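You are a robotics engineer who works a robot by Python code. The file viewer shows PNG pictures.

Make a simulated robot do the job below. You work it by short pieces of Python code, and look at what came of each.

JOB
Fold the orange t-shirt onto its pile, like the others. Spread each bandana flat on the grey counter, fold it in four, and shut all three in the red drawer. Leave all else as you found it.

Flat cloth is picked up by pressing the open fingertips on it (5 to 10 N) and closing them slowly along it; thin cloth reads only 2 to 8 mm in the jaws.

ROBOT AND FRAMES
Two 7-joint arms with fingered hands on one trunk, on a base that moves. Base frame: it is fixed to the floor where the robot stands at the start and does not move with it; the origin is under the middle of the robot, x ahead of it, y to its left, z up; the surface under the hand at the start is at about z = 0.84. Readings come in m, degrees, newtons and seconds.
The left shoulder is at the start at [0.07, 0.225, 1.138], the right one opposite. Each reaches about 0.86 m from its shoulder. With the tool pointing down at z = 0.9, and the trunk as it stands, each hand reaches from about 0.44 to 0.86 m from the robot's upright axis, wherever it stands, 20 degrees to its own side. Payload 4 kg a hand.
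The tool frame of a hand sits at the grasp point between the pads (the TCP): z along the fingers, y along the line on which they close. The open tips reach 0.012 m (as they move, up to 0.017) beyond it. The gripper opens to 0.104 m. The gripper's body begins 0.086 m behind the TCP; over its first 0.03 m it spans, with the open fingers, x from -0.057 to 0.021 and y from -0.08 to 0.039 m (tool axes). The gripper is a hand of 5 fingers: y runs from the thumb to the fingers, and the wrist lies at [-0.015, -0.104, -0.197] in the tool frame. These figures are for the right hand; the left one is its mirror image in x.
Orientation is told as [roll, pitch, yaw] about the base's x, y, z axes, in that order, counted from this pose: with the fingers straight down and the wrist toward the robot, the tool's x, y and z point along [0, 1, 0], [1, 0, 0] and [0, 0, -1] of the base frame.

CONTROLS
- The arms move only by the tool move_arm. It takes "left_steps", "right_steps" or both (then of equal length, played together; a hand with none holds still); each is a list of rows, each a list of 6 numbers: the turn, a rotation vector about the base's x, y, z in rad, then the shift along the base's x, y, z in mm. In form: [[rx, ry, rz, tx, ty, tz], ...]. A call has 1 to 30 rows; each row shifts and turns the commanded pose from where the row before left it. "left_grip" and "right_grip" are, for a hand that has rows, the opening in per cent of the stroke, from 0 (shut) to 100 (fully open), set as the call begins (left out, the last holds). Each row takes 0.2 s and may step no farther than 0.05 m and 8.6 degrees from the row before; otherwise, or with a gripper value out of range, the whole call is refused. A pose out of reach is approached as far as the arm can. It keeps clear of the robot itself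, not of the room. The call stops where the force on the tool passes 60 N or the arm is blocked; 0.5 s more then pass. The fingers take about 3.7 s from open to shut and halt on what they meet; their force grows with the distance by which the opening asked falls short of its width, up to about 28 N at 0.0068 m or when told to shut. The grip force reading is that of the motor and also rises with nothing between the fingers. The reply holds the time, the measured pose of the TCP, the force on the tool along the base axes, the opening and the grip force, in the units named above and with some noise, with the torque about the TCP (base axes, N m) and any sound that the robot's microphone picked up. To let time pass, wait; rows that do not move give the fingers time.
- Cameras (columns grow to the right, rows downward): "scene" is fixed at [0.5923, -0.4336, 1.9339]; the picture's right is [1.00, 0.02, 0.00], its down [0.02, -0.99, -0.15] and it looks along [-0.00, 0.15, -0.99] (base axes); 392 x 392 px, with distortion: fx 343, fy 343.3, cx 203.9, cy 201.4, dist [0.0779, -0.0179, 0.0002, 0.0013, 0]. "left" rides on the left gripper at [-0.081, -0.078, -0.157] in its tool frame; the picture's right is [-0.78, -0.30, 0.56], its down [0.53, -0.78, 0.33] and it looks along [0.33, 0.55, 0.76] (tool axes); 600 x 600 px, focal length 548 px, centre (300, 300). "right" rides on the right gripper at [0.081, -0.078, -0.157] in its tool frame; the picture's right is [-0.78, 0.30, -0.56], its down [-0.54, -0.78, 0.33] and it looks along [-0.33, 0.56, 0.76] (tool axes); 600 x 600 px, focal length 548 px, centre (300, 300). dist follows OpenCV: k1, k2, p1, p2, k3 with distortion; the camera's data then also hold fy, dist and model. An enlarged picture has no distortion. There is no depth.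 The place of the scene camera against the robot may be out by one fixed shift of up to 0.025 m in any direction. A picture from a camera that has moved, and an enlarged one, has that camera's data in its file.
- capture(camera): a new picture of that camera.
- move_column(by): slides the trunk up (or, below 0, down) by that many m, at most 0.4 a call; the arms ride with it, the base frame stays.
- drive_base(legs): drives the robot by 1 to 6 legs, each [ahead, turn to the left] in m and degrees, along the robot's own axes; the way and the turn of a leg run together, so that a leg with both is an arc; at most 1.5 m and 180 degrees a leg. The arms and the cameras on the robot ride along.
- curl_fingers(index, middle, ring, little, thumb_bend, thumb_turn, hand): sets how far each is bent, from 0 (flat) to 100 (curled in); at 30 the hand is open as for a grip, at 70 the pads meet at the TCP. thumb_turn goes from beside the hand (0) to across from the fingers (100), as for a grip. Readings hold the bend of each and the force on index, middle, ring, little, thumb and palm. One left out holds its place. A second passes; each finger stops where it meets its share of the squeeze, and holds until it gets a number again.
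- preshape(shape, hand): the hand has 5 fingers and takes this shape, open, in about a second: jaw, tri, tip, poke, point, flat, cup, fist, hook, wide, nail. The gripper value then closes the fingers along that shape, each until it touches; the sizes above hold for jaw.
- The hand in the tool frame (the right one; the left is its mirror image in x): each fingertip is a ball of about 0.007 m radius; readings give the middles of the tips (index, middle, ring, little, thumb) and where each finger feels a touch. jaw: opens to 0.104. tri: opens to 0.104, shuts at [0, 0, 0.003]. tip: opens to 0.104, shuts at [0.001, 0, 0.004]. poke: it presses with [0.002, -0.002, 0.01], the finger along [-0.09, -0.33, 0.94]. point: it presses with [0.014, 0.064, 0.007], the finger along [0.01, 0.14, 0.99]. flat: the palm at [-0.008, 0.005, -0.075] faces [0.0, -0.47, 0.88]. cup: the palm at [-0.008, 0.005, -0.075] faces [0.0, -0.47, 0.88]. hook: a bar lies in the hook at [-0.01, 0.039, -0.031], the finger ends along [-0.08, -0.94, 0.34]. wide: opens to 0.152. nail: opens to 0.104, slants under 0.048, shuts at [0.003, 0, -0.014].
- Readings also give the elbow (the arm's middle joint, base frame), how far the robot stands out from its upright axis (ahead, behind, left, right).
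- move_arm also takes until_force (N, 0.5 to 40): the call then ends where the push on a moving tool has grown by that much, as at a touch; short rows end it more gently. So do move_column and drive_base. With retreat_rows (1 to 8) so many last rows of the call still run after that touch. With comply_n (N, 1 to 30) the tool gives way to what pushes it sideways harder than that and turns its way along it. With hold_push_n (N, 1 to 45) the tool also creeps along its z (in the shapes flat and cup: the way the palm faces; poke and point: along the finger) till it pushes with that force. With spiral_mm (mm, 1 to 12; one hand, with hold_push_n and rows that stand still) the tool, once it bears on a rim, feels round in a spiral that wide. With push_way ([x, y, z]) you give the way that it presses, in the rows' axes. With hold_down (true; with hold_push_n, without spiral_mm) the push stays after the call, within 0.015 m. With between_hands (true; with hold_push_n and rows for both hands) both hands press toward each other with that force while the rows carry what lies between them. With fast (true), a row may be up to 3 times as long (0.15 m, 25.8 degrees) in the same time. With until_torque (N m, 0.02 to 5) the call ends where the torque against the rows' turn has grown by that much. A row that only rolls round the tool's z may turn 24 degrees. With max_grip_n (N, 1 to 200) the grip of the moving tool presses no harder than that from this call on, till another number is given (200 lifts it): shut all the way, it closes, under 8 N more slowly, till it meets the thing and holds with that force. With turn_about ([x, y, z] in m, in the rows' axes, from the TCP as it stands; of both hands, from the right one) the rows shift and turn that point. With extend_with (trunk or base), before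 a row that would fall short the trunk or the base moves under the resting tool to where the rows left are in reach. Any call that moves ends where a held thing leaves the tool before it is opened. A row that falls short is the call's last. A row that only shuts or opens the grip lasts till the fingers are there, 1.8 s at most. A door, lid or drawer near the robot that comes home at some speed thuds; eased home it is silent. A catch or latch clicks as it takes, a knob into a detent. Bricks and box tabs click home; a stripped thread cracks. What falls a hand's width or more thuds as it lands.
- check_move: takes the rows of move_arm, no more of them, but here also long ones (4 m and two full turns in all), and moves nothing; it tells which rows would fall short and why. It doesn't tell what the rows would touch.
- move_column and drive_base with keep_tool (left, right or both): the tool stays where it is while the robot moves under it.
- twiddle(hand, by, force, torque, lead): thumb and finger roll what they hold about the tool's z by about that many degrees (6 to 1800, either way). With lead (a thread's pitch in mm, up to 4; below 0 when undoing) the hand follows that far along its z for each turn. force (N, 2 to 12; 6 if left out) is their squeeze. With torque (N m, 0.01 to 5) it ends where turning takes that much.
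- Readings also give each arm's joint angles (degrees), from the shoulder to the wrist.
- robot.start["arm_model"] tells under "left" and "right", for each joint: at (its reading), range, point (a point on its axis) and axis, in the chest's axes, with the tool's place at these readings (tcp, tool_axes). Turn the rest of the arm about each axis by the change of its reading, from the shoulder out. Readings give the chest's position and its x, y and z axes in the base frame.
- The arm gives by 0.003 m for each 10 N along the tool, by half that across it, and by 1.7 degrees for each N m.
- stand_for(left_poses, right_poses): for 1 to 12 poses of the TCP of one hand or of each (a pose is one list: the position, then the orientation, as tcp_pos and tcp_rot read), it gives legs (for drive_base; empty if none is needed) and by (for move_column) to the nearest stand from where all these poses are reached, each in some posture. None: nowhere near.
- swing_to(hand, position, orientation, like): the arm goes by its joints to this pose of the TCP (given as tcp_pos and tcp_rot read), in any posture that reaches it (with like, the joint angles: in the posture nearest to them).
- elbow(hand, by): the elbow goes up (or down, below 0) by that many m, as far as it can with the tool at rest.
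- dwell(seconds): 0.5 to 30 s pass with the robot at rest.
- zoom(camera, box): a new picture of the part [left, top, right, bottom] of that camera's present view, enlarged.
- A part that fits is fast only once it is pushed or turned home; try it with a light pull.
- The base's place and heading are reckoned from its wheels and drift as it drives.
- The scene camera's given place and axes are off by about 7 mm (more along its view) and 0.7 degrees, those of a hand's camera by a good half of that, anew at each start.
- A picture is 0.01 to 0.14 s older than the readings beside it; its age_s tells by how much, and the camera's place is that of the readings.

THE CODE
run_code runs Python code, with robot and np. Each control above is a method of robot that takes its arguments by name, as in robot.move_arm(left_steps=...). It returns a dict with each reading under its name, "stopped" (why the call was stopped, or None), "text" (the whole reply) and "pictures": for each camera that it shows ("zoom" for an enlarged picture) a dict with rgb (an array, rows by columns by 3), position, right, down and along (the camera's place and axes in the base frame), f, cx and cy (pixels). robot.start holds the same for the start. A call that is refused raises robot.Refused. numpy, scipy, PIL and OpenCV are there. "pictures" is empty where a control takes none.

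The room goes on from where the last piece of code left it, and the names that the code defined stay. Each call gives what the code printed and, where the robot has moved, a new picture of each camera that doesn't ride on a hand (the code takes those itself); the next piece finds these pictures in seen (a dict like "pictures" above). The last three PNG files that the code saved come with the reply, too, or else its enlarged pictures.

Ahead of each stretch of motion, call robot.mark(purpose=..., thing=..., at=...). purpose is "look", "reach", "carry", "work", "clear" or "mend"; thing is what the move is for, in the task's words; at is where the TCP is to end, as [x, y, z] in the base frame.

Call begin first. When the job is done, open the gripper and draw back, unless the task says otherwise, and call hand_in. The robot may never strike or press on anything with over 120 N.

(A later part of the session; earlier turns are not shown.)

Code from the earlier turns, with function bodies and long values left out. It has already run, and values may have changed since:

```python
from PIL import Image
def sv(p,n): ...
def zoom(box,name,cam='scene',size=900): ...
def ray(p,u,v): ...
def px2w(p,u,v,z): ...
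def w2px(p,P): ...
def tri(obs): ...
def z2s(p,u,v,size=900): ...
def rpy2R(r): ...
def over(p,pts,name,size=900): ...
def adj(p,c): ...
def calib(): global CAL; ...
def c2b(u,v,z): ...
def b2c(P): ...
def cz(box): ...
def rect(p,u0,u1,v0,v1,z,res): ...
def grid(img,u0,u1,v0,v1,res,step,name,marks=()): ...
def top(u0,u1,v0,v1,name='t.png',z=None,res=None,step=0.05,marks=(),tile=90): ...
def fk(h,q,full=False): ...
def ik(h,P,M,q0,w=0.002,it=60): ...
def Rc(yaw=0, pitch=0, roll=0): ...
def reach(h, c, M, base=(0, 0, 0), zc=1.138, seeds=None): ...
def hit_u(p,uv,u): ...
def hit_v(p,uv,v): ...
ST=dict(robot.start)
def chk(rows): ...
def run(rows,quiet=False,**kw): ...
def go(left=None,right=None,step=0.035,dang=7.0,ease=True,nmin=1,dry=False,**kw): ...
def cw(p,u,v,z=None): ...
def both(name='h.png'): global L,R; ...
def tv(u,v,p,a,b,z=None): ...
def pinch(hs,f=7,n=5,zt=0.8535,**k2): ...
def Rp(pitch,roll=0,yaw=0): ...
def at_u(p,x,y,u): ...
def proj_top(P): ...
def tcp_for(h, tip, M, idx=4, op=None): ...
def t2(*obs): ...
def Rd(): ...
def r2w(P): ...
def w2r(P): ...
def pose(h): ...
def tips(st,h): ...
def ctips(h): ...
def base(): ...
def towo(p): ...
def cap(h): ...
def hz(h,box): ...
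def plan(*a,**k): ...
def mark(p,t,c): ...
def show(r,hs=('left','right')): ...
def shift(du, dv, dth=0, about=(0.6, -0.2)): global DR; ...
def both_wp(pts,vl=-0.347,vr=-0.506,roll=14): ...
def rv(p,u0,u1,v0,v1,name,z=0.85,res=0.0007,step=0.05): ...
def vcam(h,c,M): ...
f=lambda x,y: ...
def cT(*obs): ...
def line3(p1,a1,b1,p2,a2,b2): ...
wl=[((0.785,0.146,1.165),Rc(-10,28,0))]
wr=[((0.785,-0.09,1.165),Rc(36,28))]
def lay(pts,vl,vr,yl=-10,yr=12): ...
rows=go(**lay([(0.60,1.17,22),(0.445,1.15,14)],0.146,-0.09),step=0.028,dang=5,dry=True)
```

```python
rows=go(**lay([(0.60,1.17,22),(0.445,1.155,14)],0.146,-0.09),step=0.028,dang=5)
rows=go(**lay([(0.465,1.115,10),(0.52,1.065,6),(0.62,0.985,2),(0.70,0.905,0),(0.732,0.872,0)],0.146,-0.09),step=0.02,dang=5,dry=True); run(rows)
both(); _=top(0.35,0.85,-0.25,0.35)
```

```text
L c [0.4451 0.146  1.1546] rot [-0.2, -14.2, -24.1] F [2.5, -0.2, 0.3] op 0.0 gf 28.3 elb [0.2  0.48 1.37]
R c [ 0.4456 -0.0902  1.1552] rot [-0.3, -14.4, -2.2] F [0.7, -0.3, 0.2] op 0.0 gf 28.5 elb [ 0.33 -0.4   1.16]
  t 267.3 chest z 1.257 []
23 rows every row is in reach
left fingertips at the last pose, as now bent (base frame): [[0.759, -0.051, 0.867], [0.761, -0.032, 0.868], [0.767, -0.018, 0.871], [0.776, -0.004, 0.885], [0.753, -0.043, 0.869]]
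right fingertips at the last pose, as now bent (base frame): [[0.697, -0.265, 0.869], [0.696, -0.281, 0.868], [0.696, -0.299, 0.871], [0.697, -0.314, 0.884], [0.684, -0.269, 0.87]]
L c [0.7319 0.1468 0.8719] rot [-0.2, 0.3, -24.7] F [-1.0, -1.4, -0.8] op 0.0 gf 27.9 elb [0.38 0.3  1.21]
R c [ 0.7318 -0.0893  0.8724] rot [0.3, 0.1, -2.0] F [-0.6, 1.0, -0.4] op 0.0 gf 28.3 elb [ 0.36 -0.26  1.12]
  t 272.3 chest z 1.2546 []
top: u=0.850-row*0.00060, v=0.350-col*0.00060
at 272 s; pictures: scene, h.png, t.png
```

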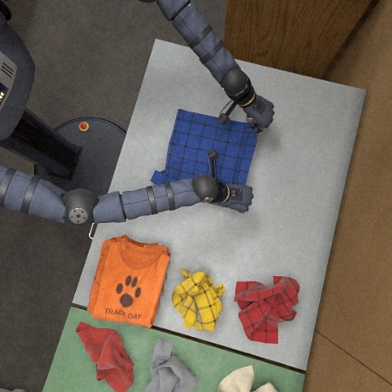

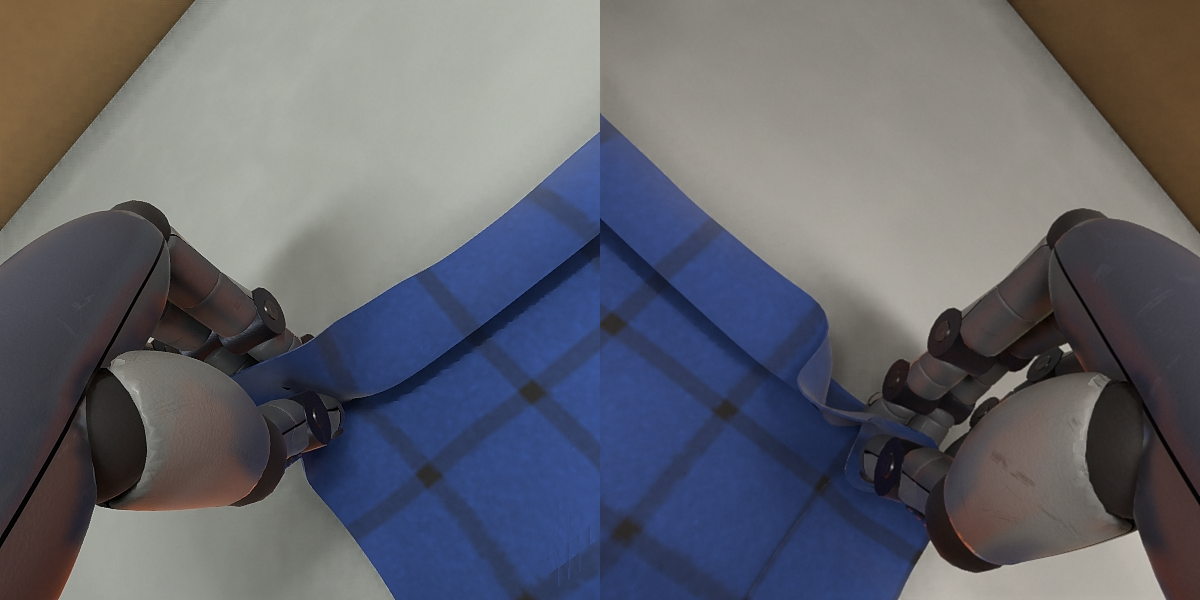

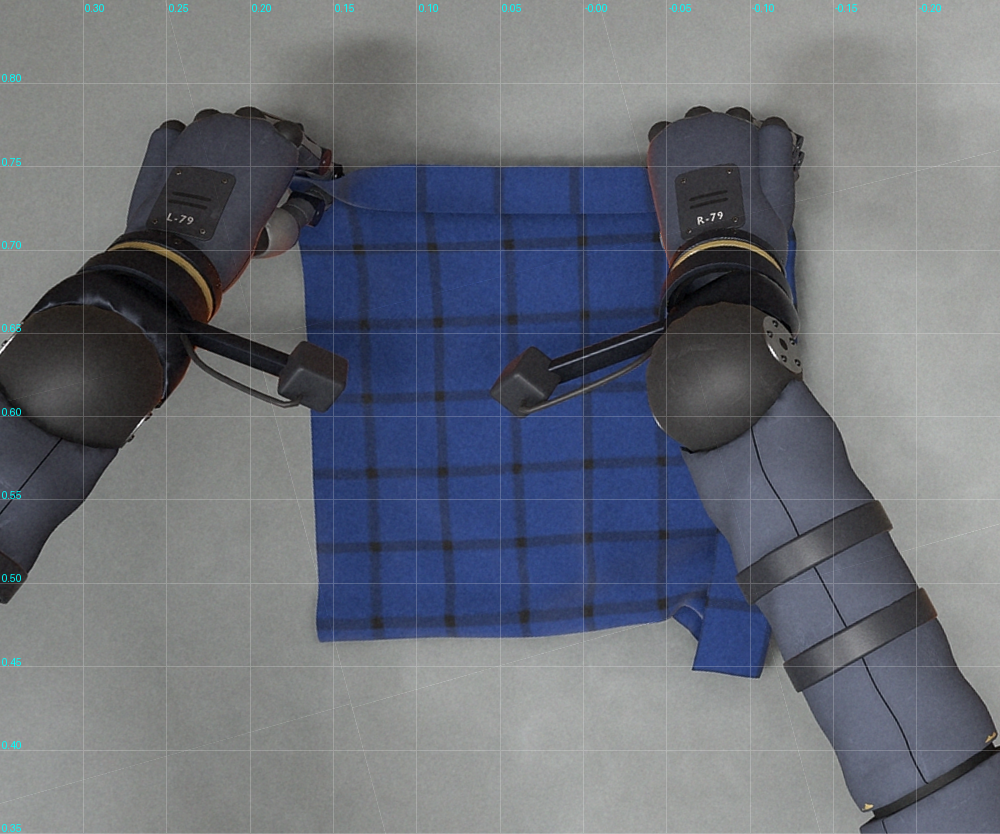

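```python
mark('mend','blue bandana',(0.735,0.146,0.872))
rows=go(**lay([(0.65,0.99,3),(0.53,1.13,10),(0.43,1.205,14)],0.146,-0.09),step=0.032,dang=5,dry=True); run(rows)
robot.dwell(seconds=0.6)
_=top(0.25,0.75,-0.25,0.35,z=0.88); both()
```

```text
17 rows every row is in reach
left fingertips at the last pose, as now bent (base frame): [[0.468, 0.022, 1.202], [0.468, 0.041, 1.201], [0.474, 0.056, 1.204], [0.48, 0.071, 1.218], [0.461, 0.03, 1.203]]
right fingertips at the last pose, as now bent (base frame): [[0.405, -0.191, 1.201], [0.405, -0.207, 1.2], [0.403, -0.225, 1.203], [0.401, -0.24, 1.216], [0.392, -0.196, 1.199]]
L c [0.4296 0.1459 1.2056] rot [0.1, -14.2, -23.9] F [1.2, -0.7, -0.3] op 0.0 gf 28.0 elb [0.19 0.48 1.38]
R c [ 0.4302 -0.0911  1.2047] rot [-0.2, -13.8, -2.6] F [-0.3, -1.2, -0.1] op 0.0 gf 28.1 elb [ 0.34 -0.42  1.26]
  t 276.2 chest z 1.2568 []
top: u=0.750-row*0.00060, v=0.350-col*0.00060
at 278 s; pictures: scene, t.png, h.png
```

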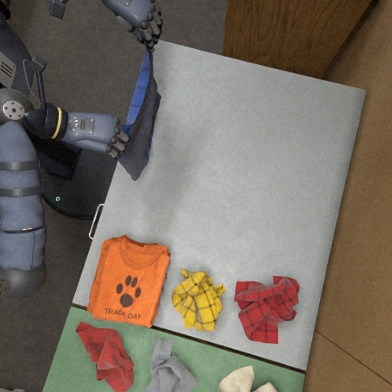

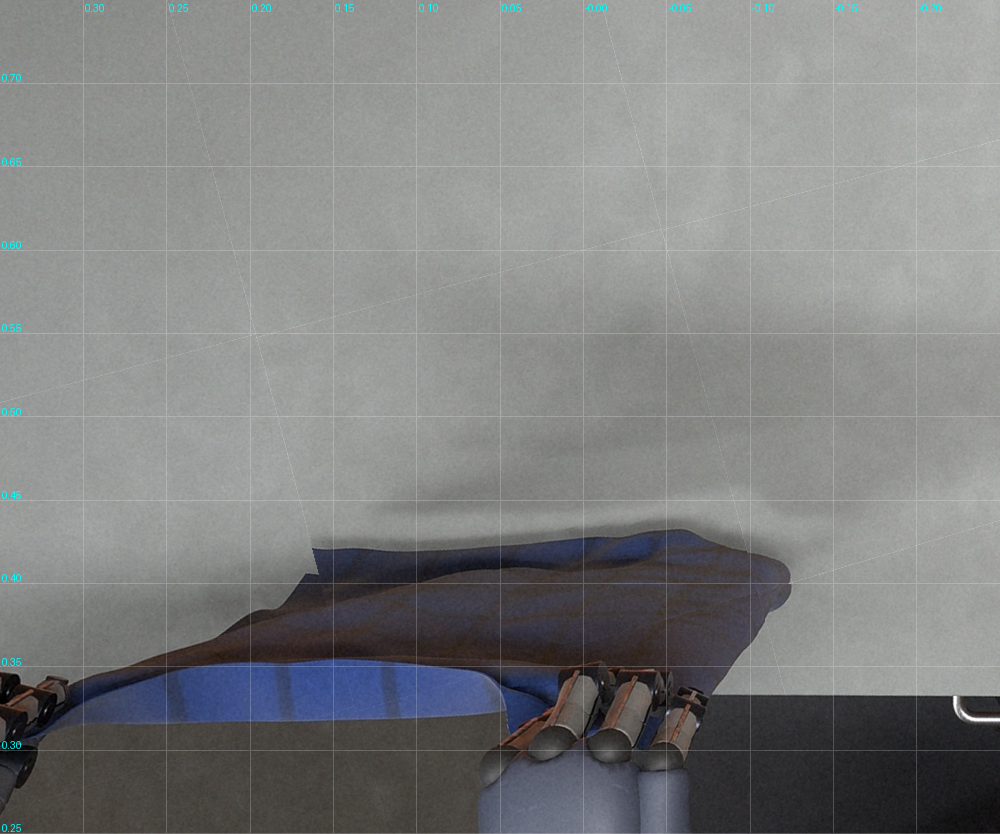

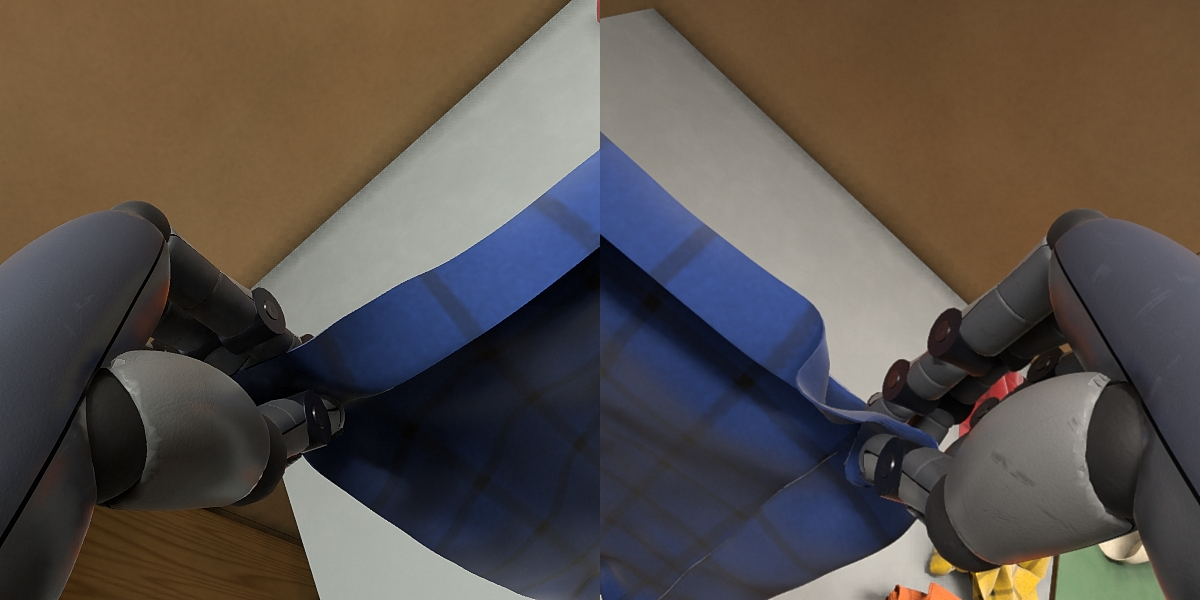

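```python
go(**lay([(0.43,1.18,14)],0.146,-0.09),step=0.013,ease=False,quiet=True)
rows=go(**lay([(0.475,1.14,12),(0.54,1.09,10),(0.64,1.0,8),(0.72,0.915,8),(0.75,0.875,8)],0.146,-0.09),step=0.03,dang=5,dry=True); run(rows)
both(); _=top(0.35,0.85,-0.25,0.35)
```

```text
17 rows every row is in reach
left fingertips at the last pose, as now bent (base frame): [[0.777, -0.056, 0.871], [0.778, -0.037, 0.871], [0.785, -0.022, 0.874], [0.791, -0.007, 0.888], [0.771, -0.048, 0.873]]
right fingertips at the last pose, as now bent (base frame): [[0.717, -0.27, 0.872], [0.715, -0.285, 0.871], [0.714, -0.303, 0.874], [0.714, -0.318, 0.887], [0.702, -0.274, 0.871]]
L c [0.7497 0.1461 0.8748] rot [-0.1, -8.1, -24.6] F [0.3, 0.6, 0.3] op 0.0 gf 28.0 elb [0.38 0.3  1.21]
R c [ 0.751  -0.0897  0.8747] rot [0.1, -7.9, -2.2] F [0.2, 0.1, -0.2] op 0.0 gf 28.1 elb [ 0.36 -0.27  1.13]
  t 283.3 chest z 1.2564 []
top: u=0.850-row*0.00060, v=0.350-col*0.00060
at 283 s; pictures: scene, h.png, t.png
```

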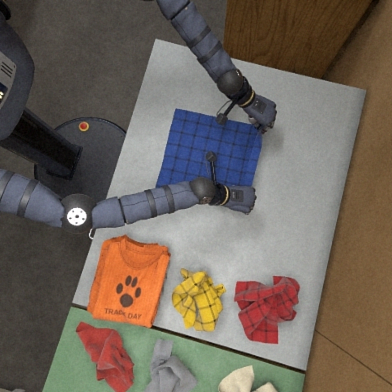

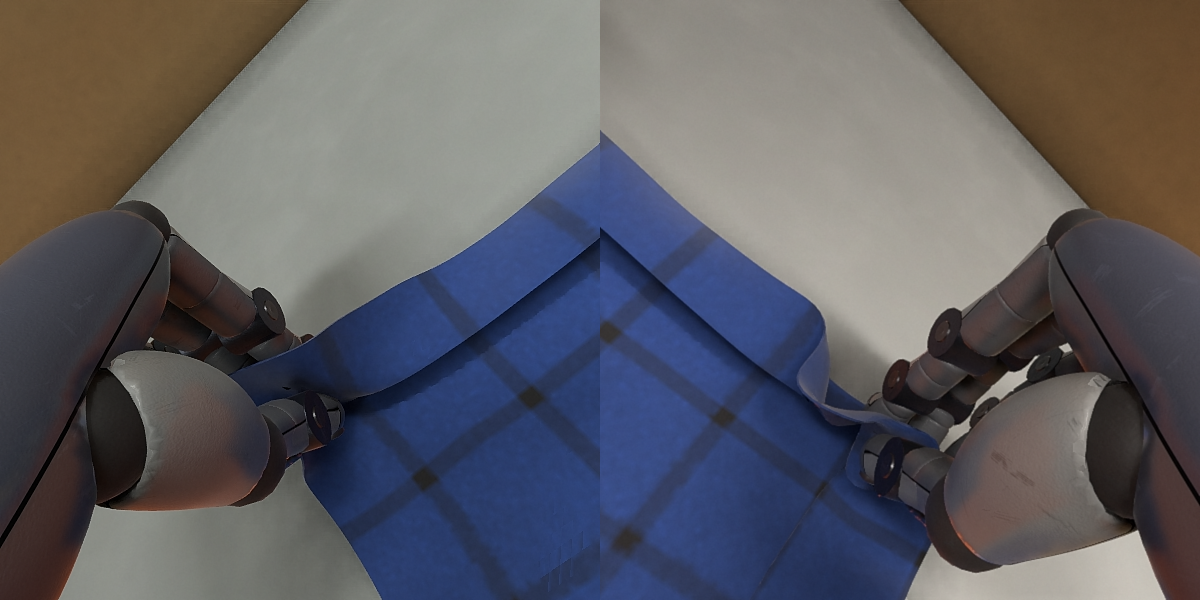

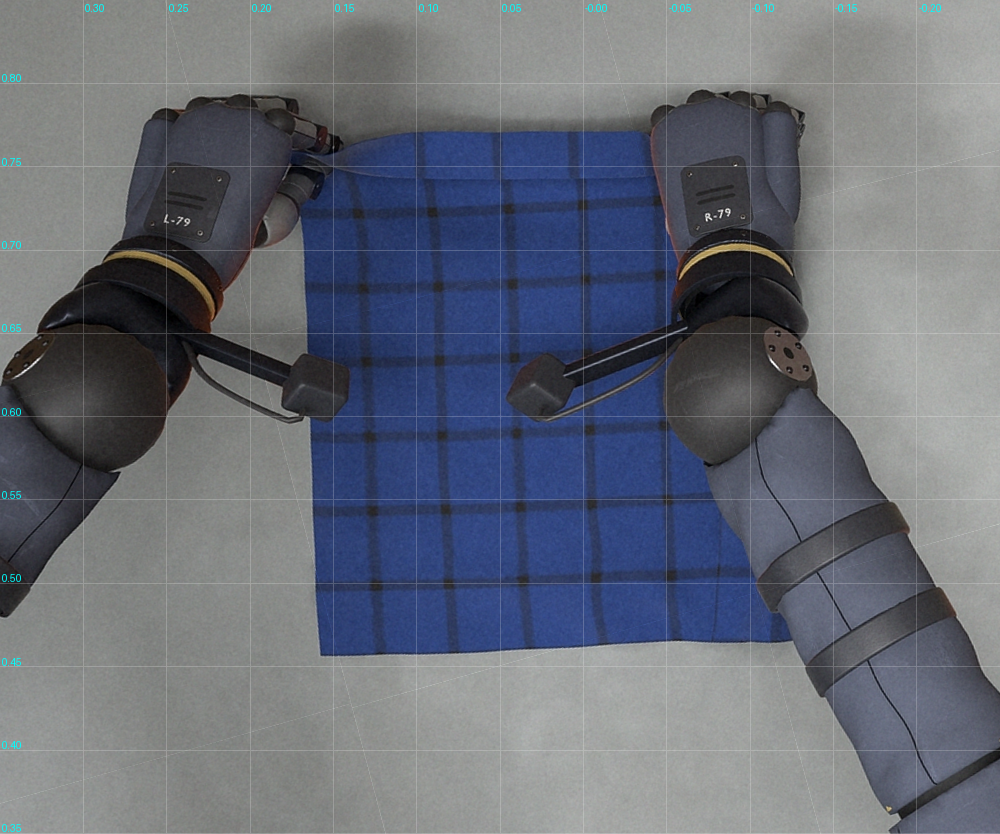

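```python
show(robot.move_column(by=-0.10,keep_tool='both'))
mark('clear','blue bandana',(0.80,0.146,0.866))
rows=go(left=[((0.772,0.147,0.866),Rc(-8,10))],right=[((0.772,-0.092,0.866),Rc(4,10))],ease=False,nmin=6,left_grip=28,right_grip=28)
both('a.png')
rows=go(left=[((0.812,0.145,0.862),Rc(-6,14))],right=[((0.808,-0.10,0.862),Rc(0,16))],ease=False,step=0.009,dry=True); run(rows)
both(); _=top(0.35,0.85,-0.25,0.35)
```

```text
L c [0.7502 0.1461 0.8758] rot [-0.1, -8.2, -24.6] F [0.4, 0.3, -1.4] op 0.0 gf 27.9 elb [0.37 0.32 1.18]
R c [ 0.7507 -0.09    0.8755] rot [0.1, -8.0, -2.3] F [0.7, 0.4, 1.1] op 0.0 gf 28.7 elb [ 0.37 -0.31  1.08]
  t 285.4 chest z 1.1591 []
L c [0.7723 0.1476 0.865 ] rot [0.2, -10.1, -22.1] F [0.6, -0.2, 0.1] op 0.031 gf 0.1 elb [0.38 0.31 1.16]
R c [ 0.7728 -0.0921  0.8646] rot [0.1, -9.7, -10.4] F [0.4, -0.3, -0.4] op 0.0305 gf 0.0 elb [ 0.37 -0.28  1.08]
  t 286.9 chest z 1.1591 []
5 rows every row is in reach
left fingertips at the last pose, as now bent (base frame): [[0.852, -0.077, 0.864], [0.858, -0.061, 0.864], [0.863, -0.044, 0.867], [0.867, -0.03, 0.88], [0.813, -0.056, 0.854]]
right fingertips at the last pose, as now bent (base frame): [[0.791, -0.299, 0.865], [0.787, -0.315, 0.865], [0.782, -0.332, 0.868], [0.777, -0.346, 0.881], [0.748, -0.294, 0.854]]
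L c [0.8116 0.1443 0.8615] rot [-0.2, -13.6, -20.4] F [-0.1, 0.7, -0.4] op 0.031 gf 0.1 elb [0.39 0.27 1.13]
R c [ 0.8072 -0.0994  0.8625] rot [0.0, -16.2, -14.2] F [-0.5, 0.1, -1.3] op 0.0305 gf 0.0 elb [ 0.37 -0.25  1.07]
  t 288.4 chest z 1.1591 []
top: u=0.850-row*0.00060, v=0.350-col*0.00060
at 288 s; pictures: scene, a.png, h.png, t.png
```

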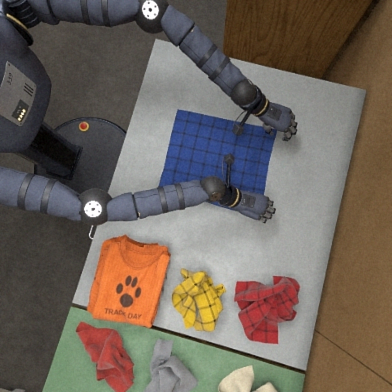

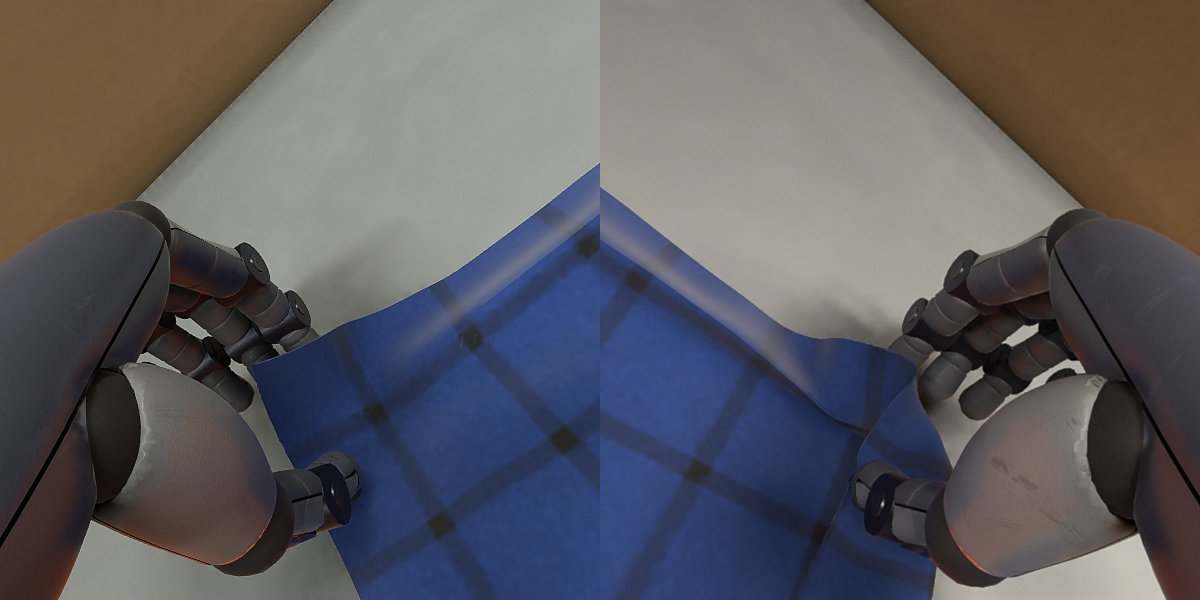

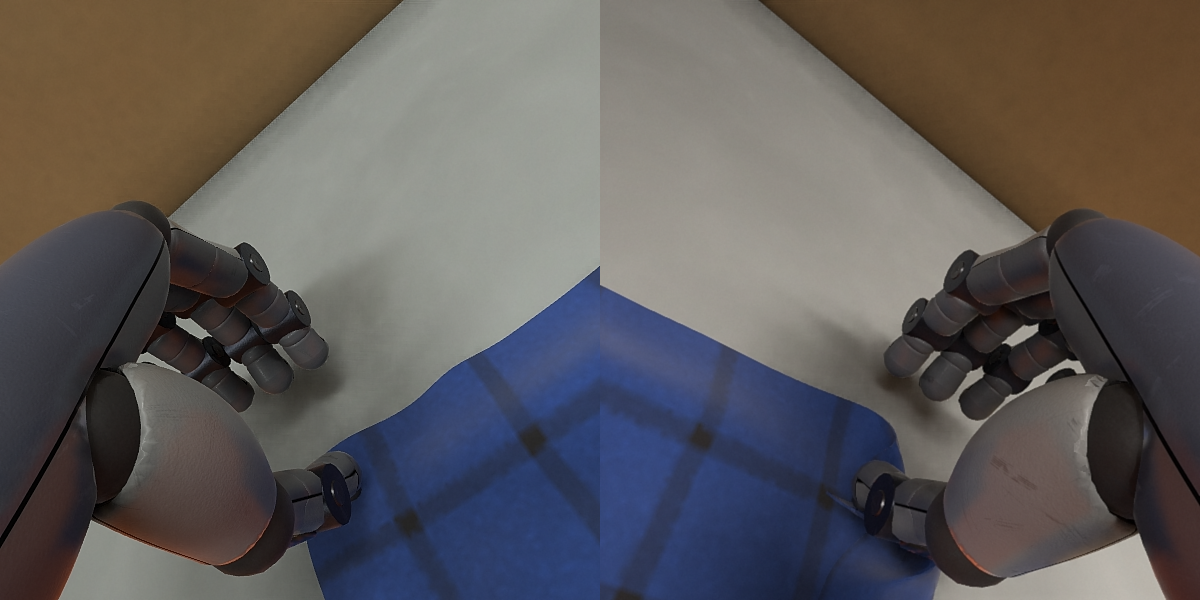

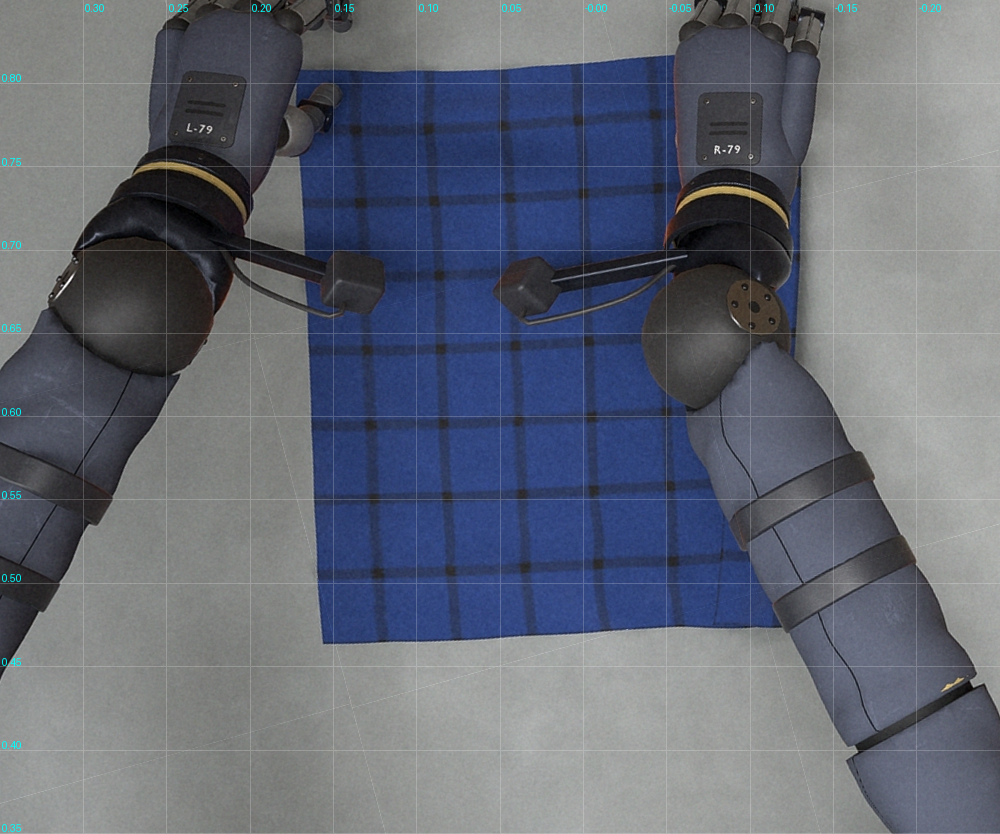

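```python
mark('work','blue bandana',(0.78,-0.19,0.862))
go(left=[((0.806,0.144,0.8555),Rc(-6,14))],ease=False,step=0.003)
print(ctips('left')[4])
rows=go(right=[((0.80,-0.135,0.861),Rc(0,14)),((0.79,-0.195,0.861),Rc(0,12))],step=0.012,dry=True); run(rows)
both(); _=top(0.35,0.85,-0.3,0.3)
```

```text
L c [0.806  0.145  0.8573] rot [0.1, -14.1, -20.4] F [1.9, -0.5, 2.4] op 0.031 gf 0.0 elb [0.39 0.28 1.14]
  t 289.5 chest z 1.1592 ['left_touch: [-, -, -, -, [-0.002, -0.0249, 0.0121]]']
[0.7853 0.1469 0.8501]
11 rows every row is in reach
right fingertips at the last pose, as now bent (base frame): [[0.752, -0.387, 0.862], [0.748, -0.404, 0.862], [0.743, -0.42, 0.865], [0.738, -0.434, 0.878], [0.707, -0.382, 0.854]]
R c [ 0.791  -0.1951  0.8617] rot [0.1, -11.8, -14.4] F [0.0, -0.6, 1.3] op 0.0305 gf 0.0 elb [ 0.37 -0.33  1.07]
  t 292.0 chest z 1.1568 ['left_touch: [-, -, -, -, [-0.0033, -0.0261, 0.0118]]']
top: u=0.850-row*0.00060, v=0.300-col*0.00060
at 292 s; pictures: scene, h.png, t.png
```

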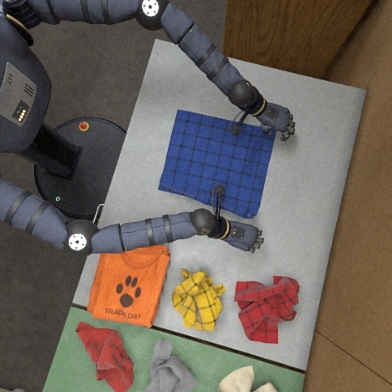

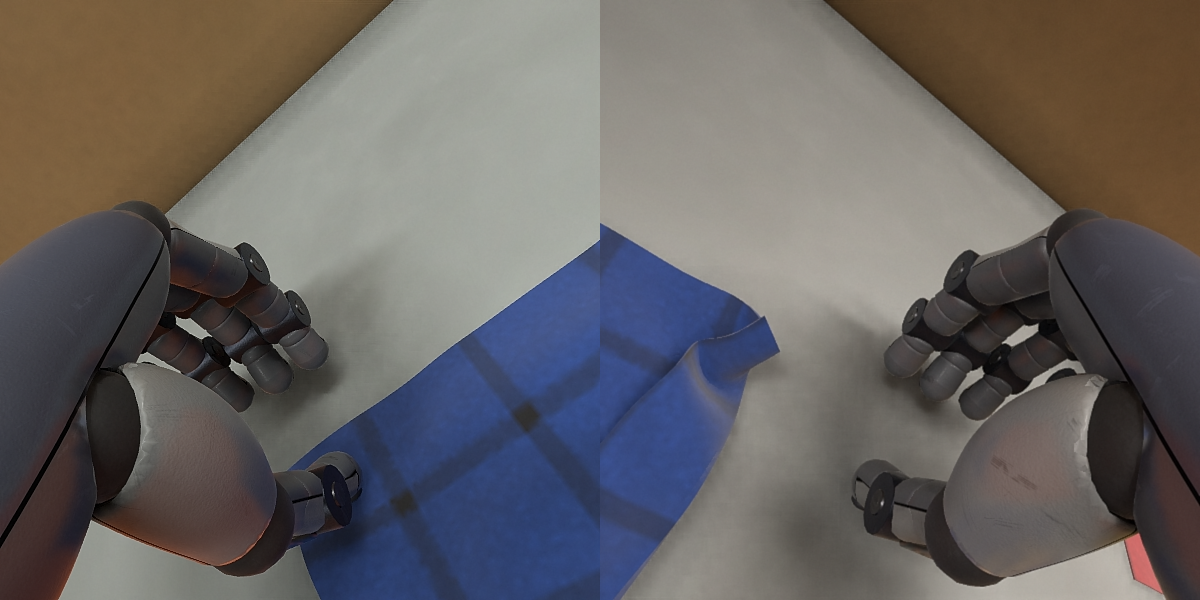

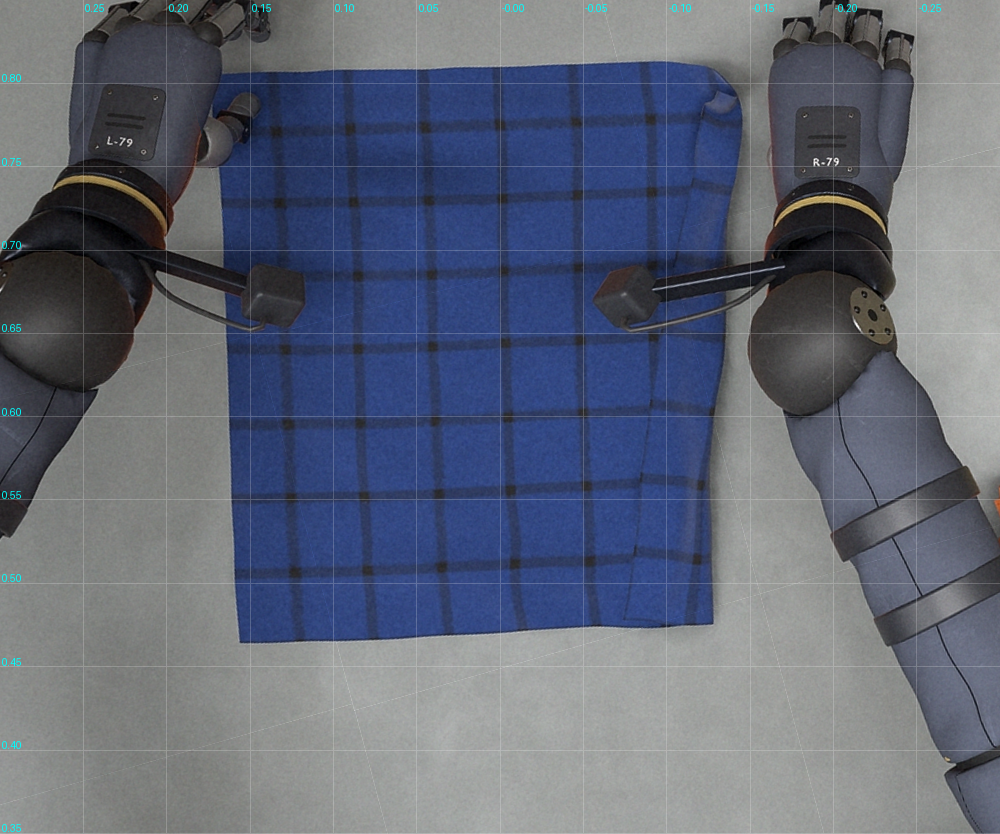

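```python
M=Rc(0,12)
wr=[((0.785,-0.16,0.89),M),((0.785,-0.10,0.885),M),((0.785,-0.098,0.860),M)]
go(right=wr,step=0.02)
wr=[((0.765,-0.125,0.859),M),((0.72,-0.146,0.859),M),((0.60,-0.15,0.859),M),((0.47,-0.15,0.859),M)]
rows=go(right=wr,step=0.016,dry=True); run(rows)
both(); _=top(0.35,0.85,-0.3,0.3)
```

```text
R c [ 0.784  -0.0977  0.8592] rot [0.0, -11.8, -14.4] F [-1.3, -1.4, -0.7] op 0.0305 gf 0.1 elb [ 0.37 -0.27  1.07]
  t 294.3 chest z 1.1568 ['left_touch: [-, -, -, -, [-0.004, -0.0255, 0.0123]]']
23 rows every row is in reach
right fingertips at the last pose, as now bent (base frame): [[0.453, -0.264, 0.86], [0.449, -0.281, 0.86], [0.444, -0.297, 0.863], [0.439, -0.311, 0.876], [0.409, -0.259, 0.852]]
R c [ 0.4703 -0.1506  0.8592] rot [0.2, -12.4, -14.4] F [-0.7, -0.7, -1.2] op 0.0305 gf 0.1 elb [ 0.27 -0.47  1.03]
  t 299.1 chest z 1.1563 ['left_touch: [-, -, -, -, [-0.0037, -0.0256, 0.0123]]']
top: u=0.850-row*0.00060, v=0.300-col*0.00060
at 299 s; pictures: scene, h.png, t.png
```

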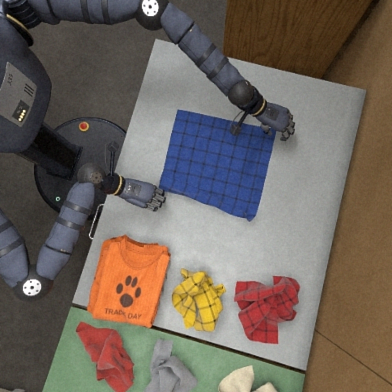

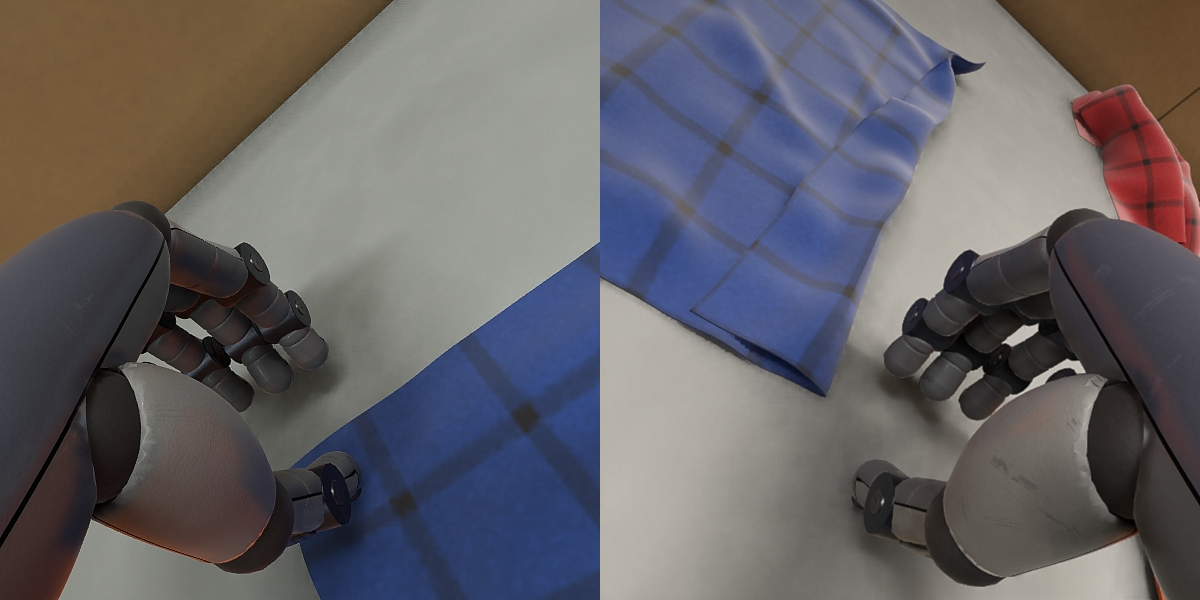

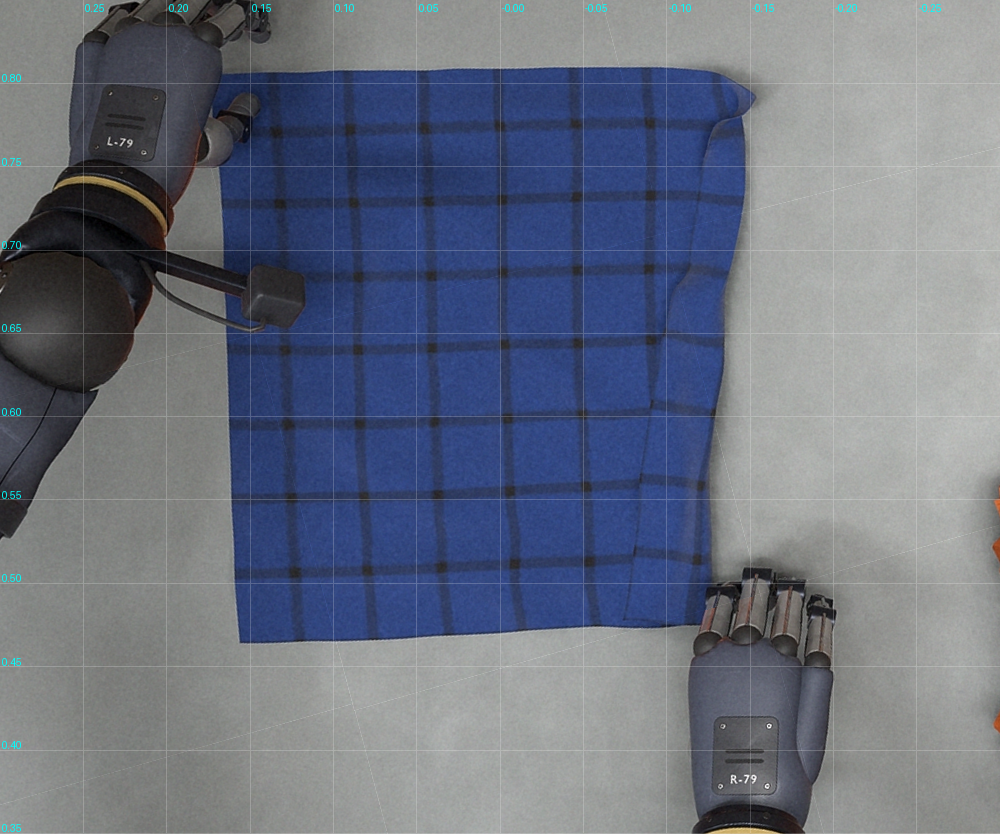

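```python
mark('mend','blue bandana',(0.565,-0.195,0.855))
wl=[((0.80,0.144,0.885),Rc(-6,12)),((0.66,0.13,0.905),Rc(-8,5)),((0.59,0.12,0.885),Rc(-10,0))]
wr=[((0.475,-0.145,0.88),Rc(0,10)),((0.53,-0.11,0.895),Rc(-4,4)),((0.567,-0.094,0.88),Rc(-5,0))]
go(left=wl,right=wr,step=0.02,left_grip=100,right_grip=100)
go(left=[((0.59,0.12,0.8505),Rc(-10,0))],right=[((0.567,-0.094,0.8535),Rc(-5,0))],step=0.008)
print(ctips('right')); both()
```

```text
L c [0.5905 0.1198 0.8836] rot [0.2, -0.1, -23.9] F [1.0, 0.2, 0.4] op 0.095 gf 0.1 elb [0.33 0.38 1.22]
R c [ 0.5669 -0.0934  0.88  ] rot [-0.3, -0.1, -19.0] F [0.7, -0.6, -1.3] op 0.1034 gf 0.1 elb [ 0.34 -0.38  1.05]
  t 302.6 chest z 1.1575 []
L c [0.5901 0.1203 0.8516] rot [0.2, -0.2, -24.4] F [0.1, -0.3, 2.7] op 0.0948 gf 0.1 elb [0.34 0.39 1.19]
R c [ 0.5674 -0.0936  0.8539] rot [0.1, 0.2, -19.4] F [1.2, -0.3, -0.2] op 0.1034 gf 0.0 elb [ 0.34 -0.38  1.04]
  t 304.5 chest z 1.1578 []
[[ 0.6261 -0.0929  0.8503]
 [ 0.6252 -0.1098  0.8497]
 [ 0.624  -0.1256  0.8542]
 [ 0.6194 -0.1419  0.8725]
 [ 0.5079 -0.0883  0.8512]]
at 305 s; pictures: scene, h.png
```

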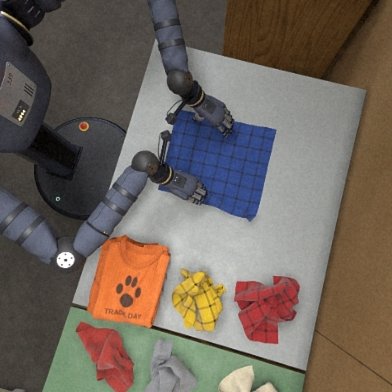

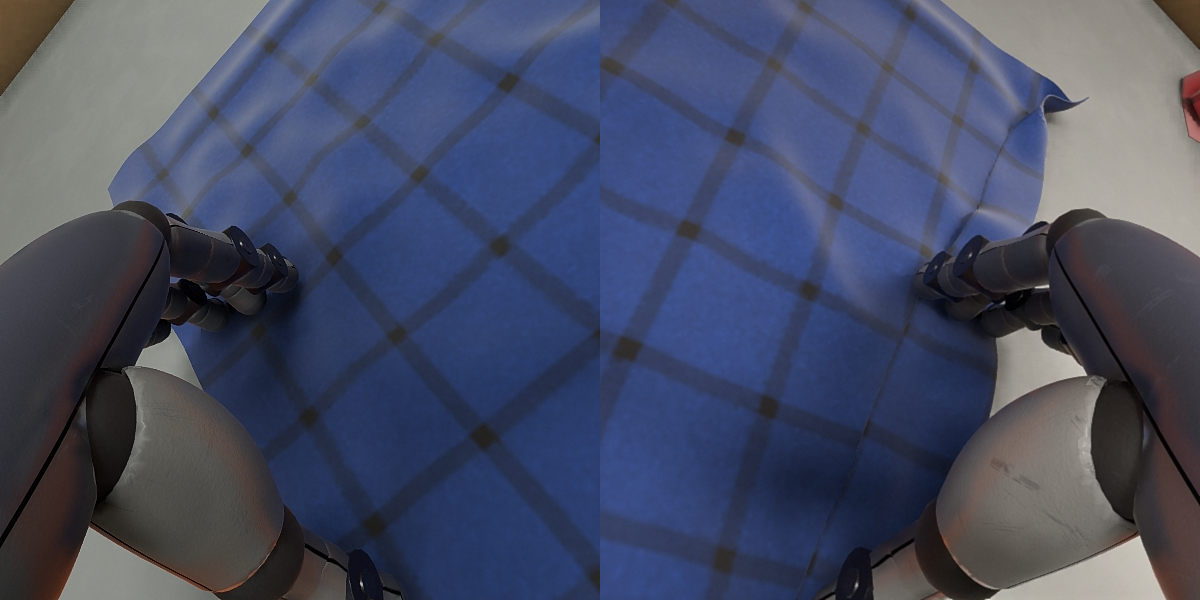

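```python
robot.move_arm(left_steps=[[0,0,0,0,0,-1.0]],right_steps=[[0,0,0]+list(c2b(0,-2,-1.3))])
show(robot.move_arm(right_steps=[[0,0,0]+list(c2b(0,-v,0)) for v in (4,8,10,10,10,10,10,10,10,10,10,6)]))
both(); _=top(0.35,0.85,-0.3,0.3)
```

```text
L c [0.5905 0.1202 0.8513] rot [0.1, -0.5, -24.5] F [0.0, -0.4, 3.9] op 0.095 gf 0.1 elb [0.34 0.39 1.19]
R c [ 0.5663 -0.2038  0.8523] rot [0.2, 0.1, -19.4] F [-0.9, 1.2, -1.8] op 0.1037 gf 0.1 elb [ 0.28 -0.47  1.05]
  t 310.2 chest z 1.1566 []
top: u=0.850-row*0.00060, v=0.300-col*0.00060
at 312 s; pictures: scene, h.png, t.png
```

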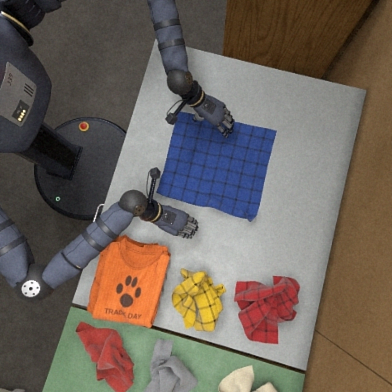

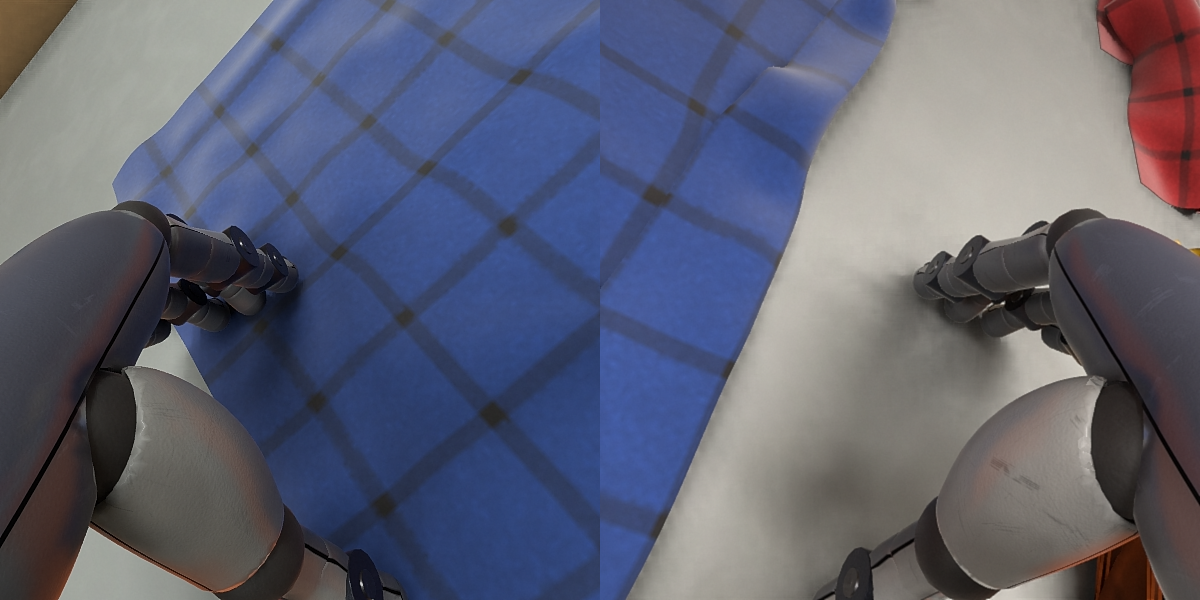

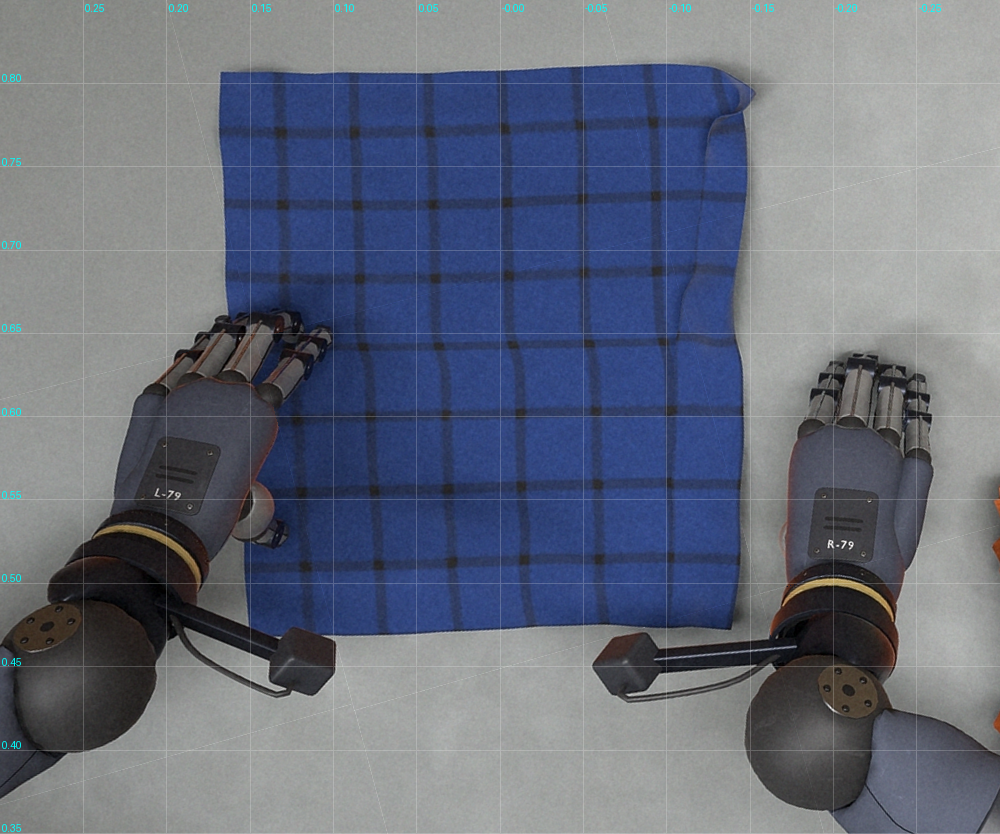

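```python
_=top(0.45,0.83,-0.2,0.0,'a.png',step=0.02,res=0.0004,tile=50)
sv(hz('right',[40,0,320,280]),'b.png'); sv(hz('right',[0,250,300,550]),'c.png')
for n in 'abc': Image.open(n+'.png').point(lambda x:min(255,int(x*1.6))).save(n+'.png')
```

```text
top: u=0.830-row*0.00040, v=0.000-col*0.00040
at 316 s; pictures: a.png, b.png, c.png
```

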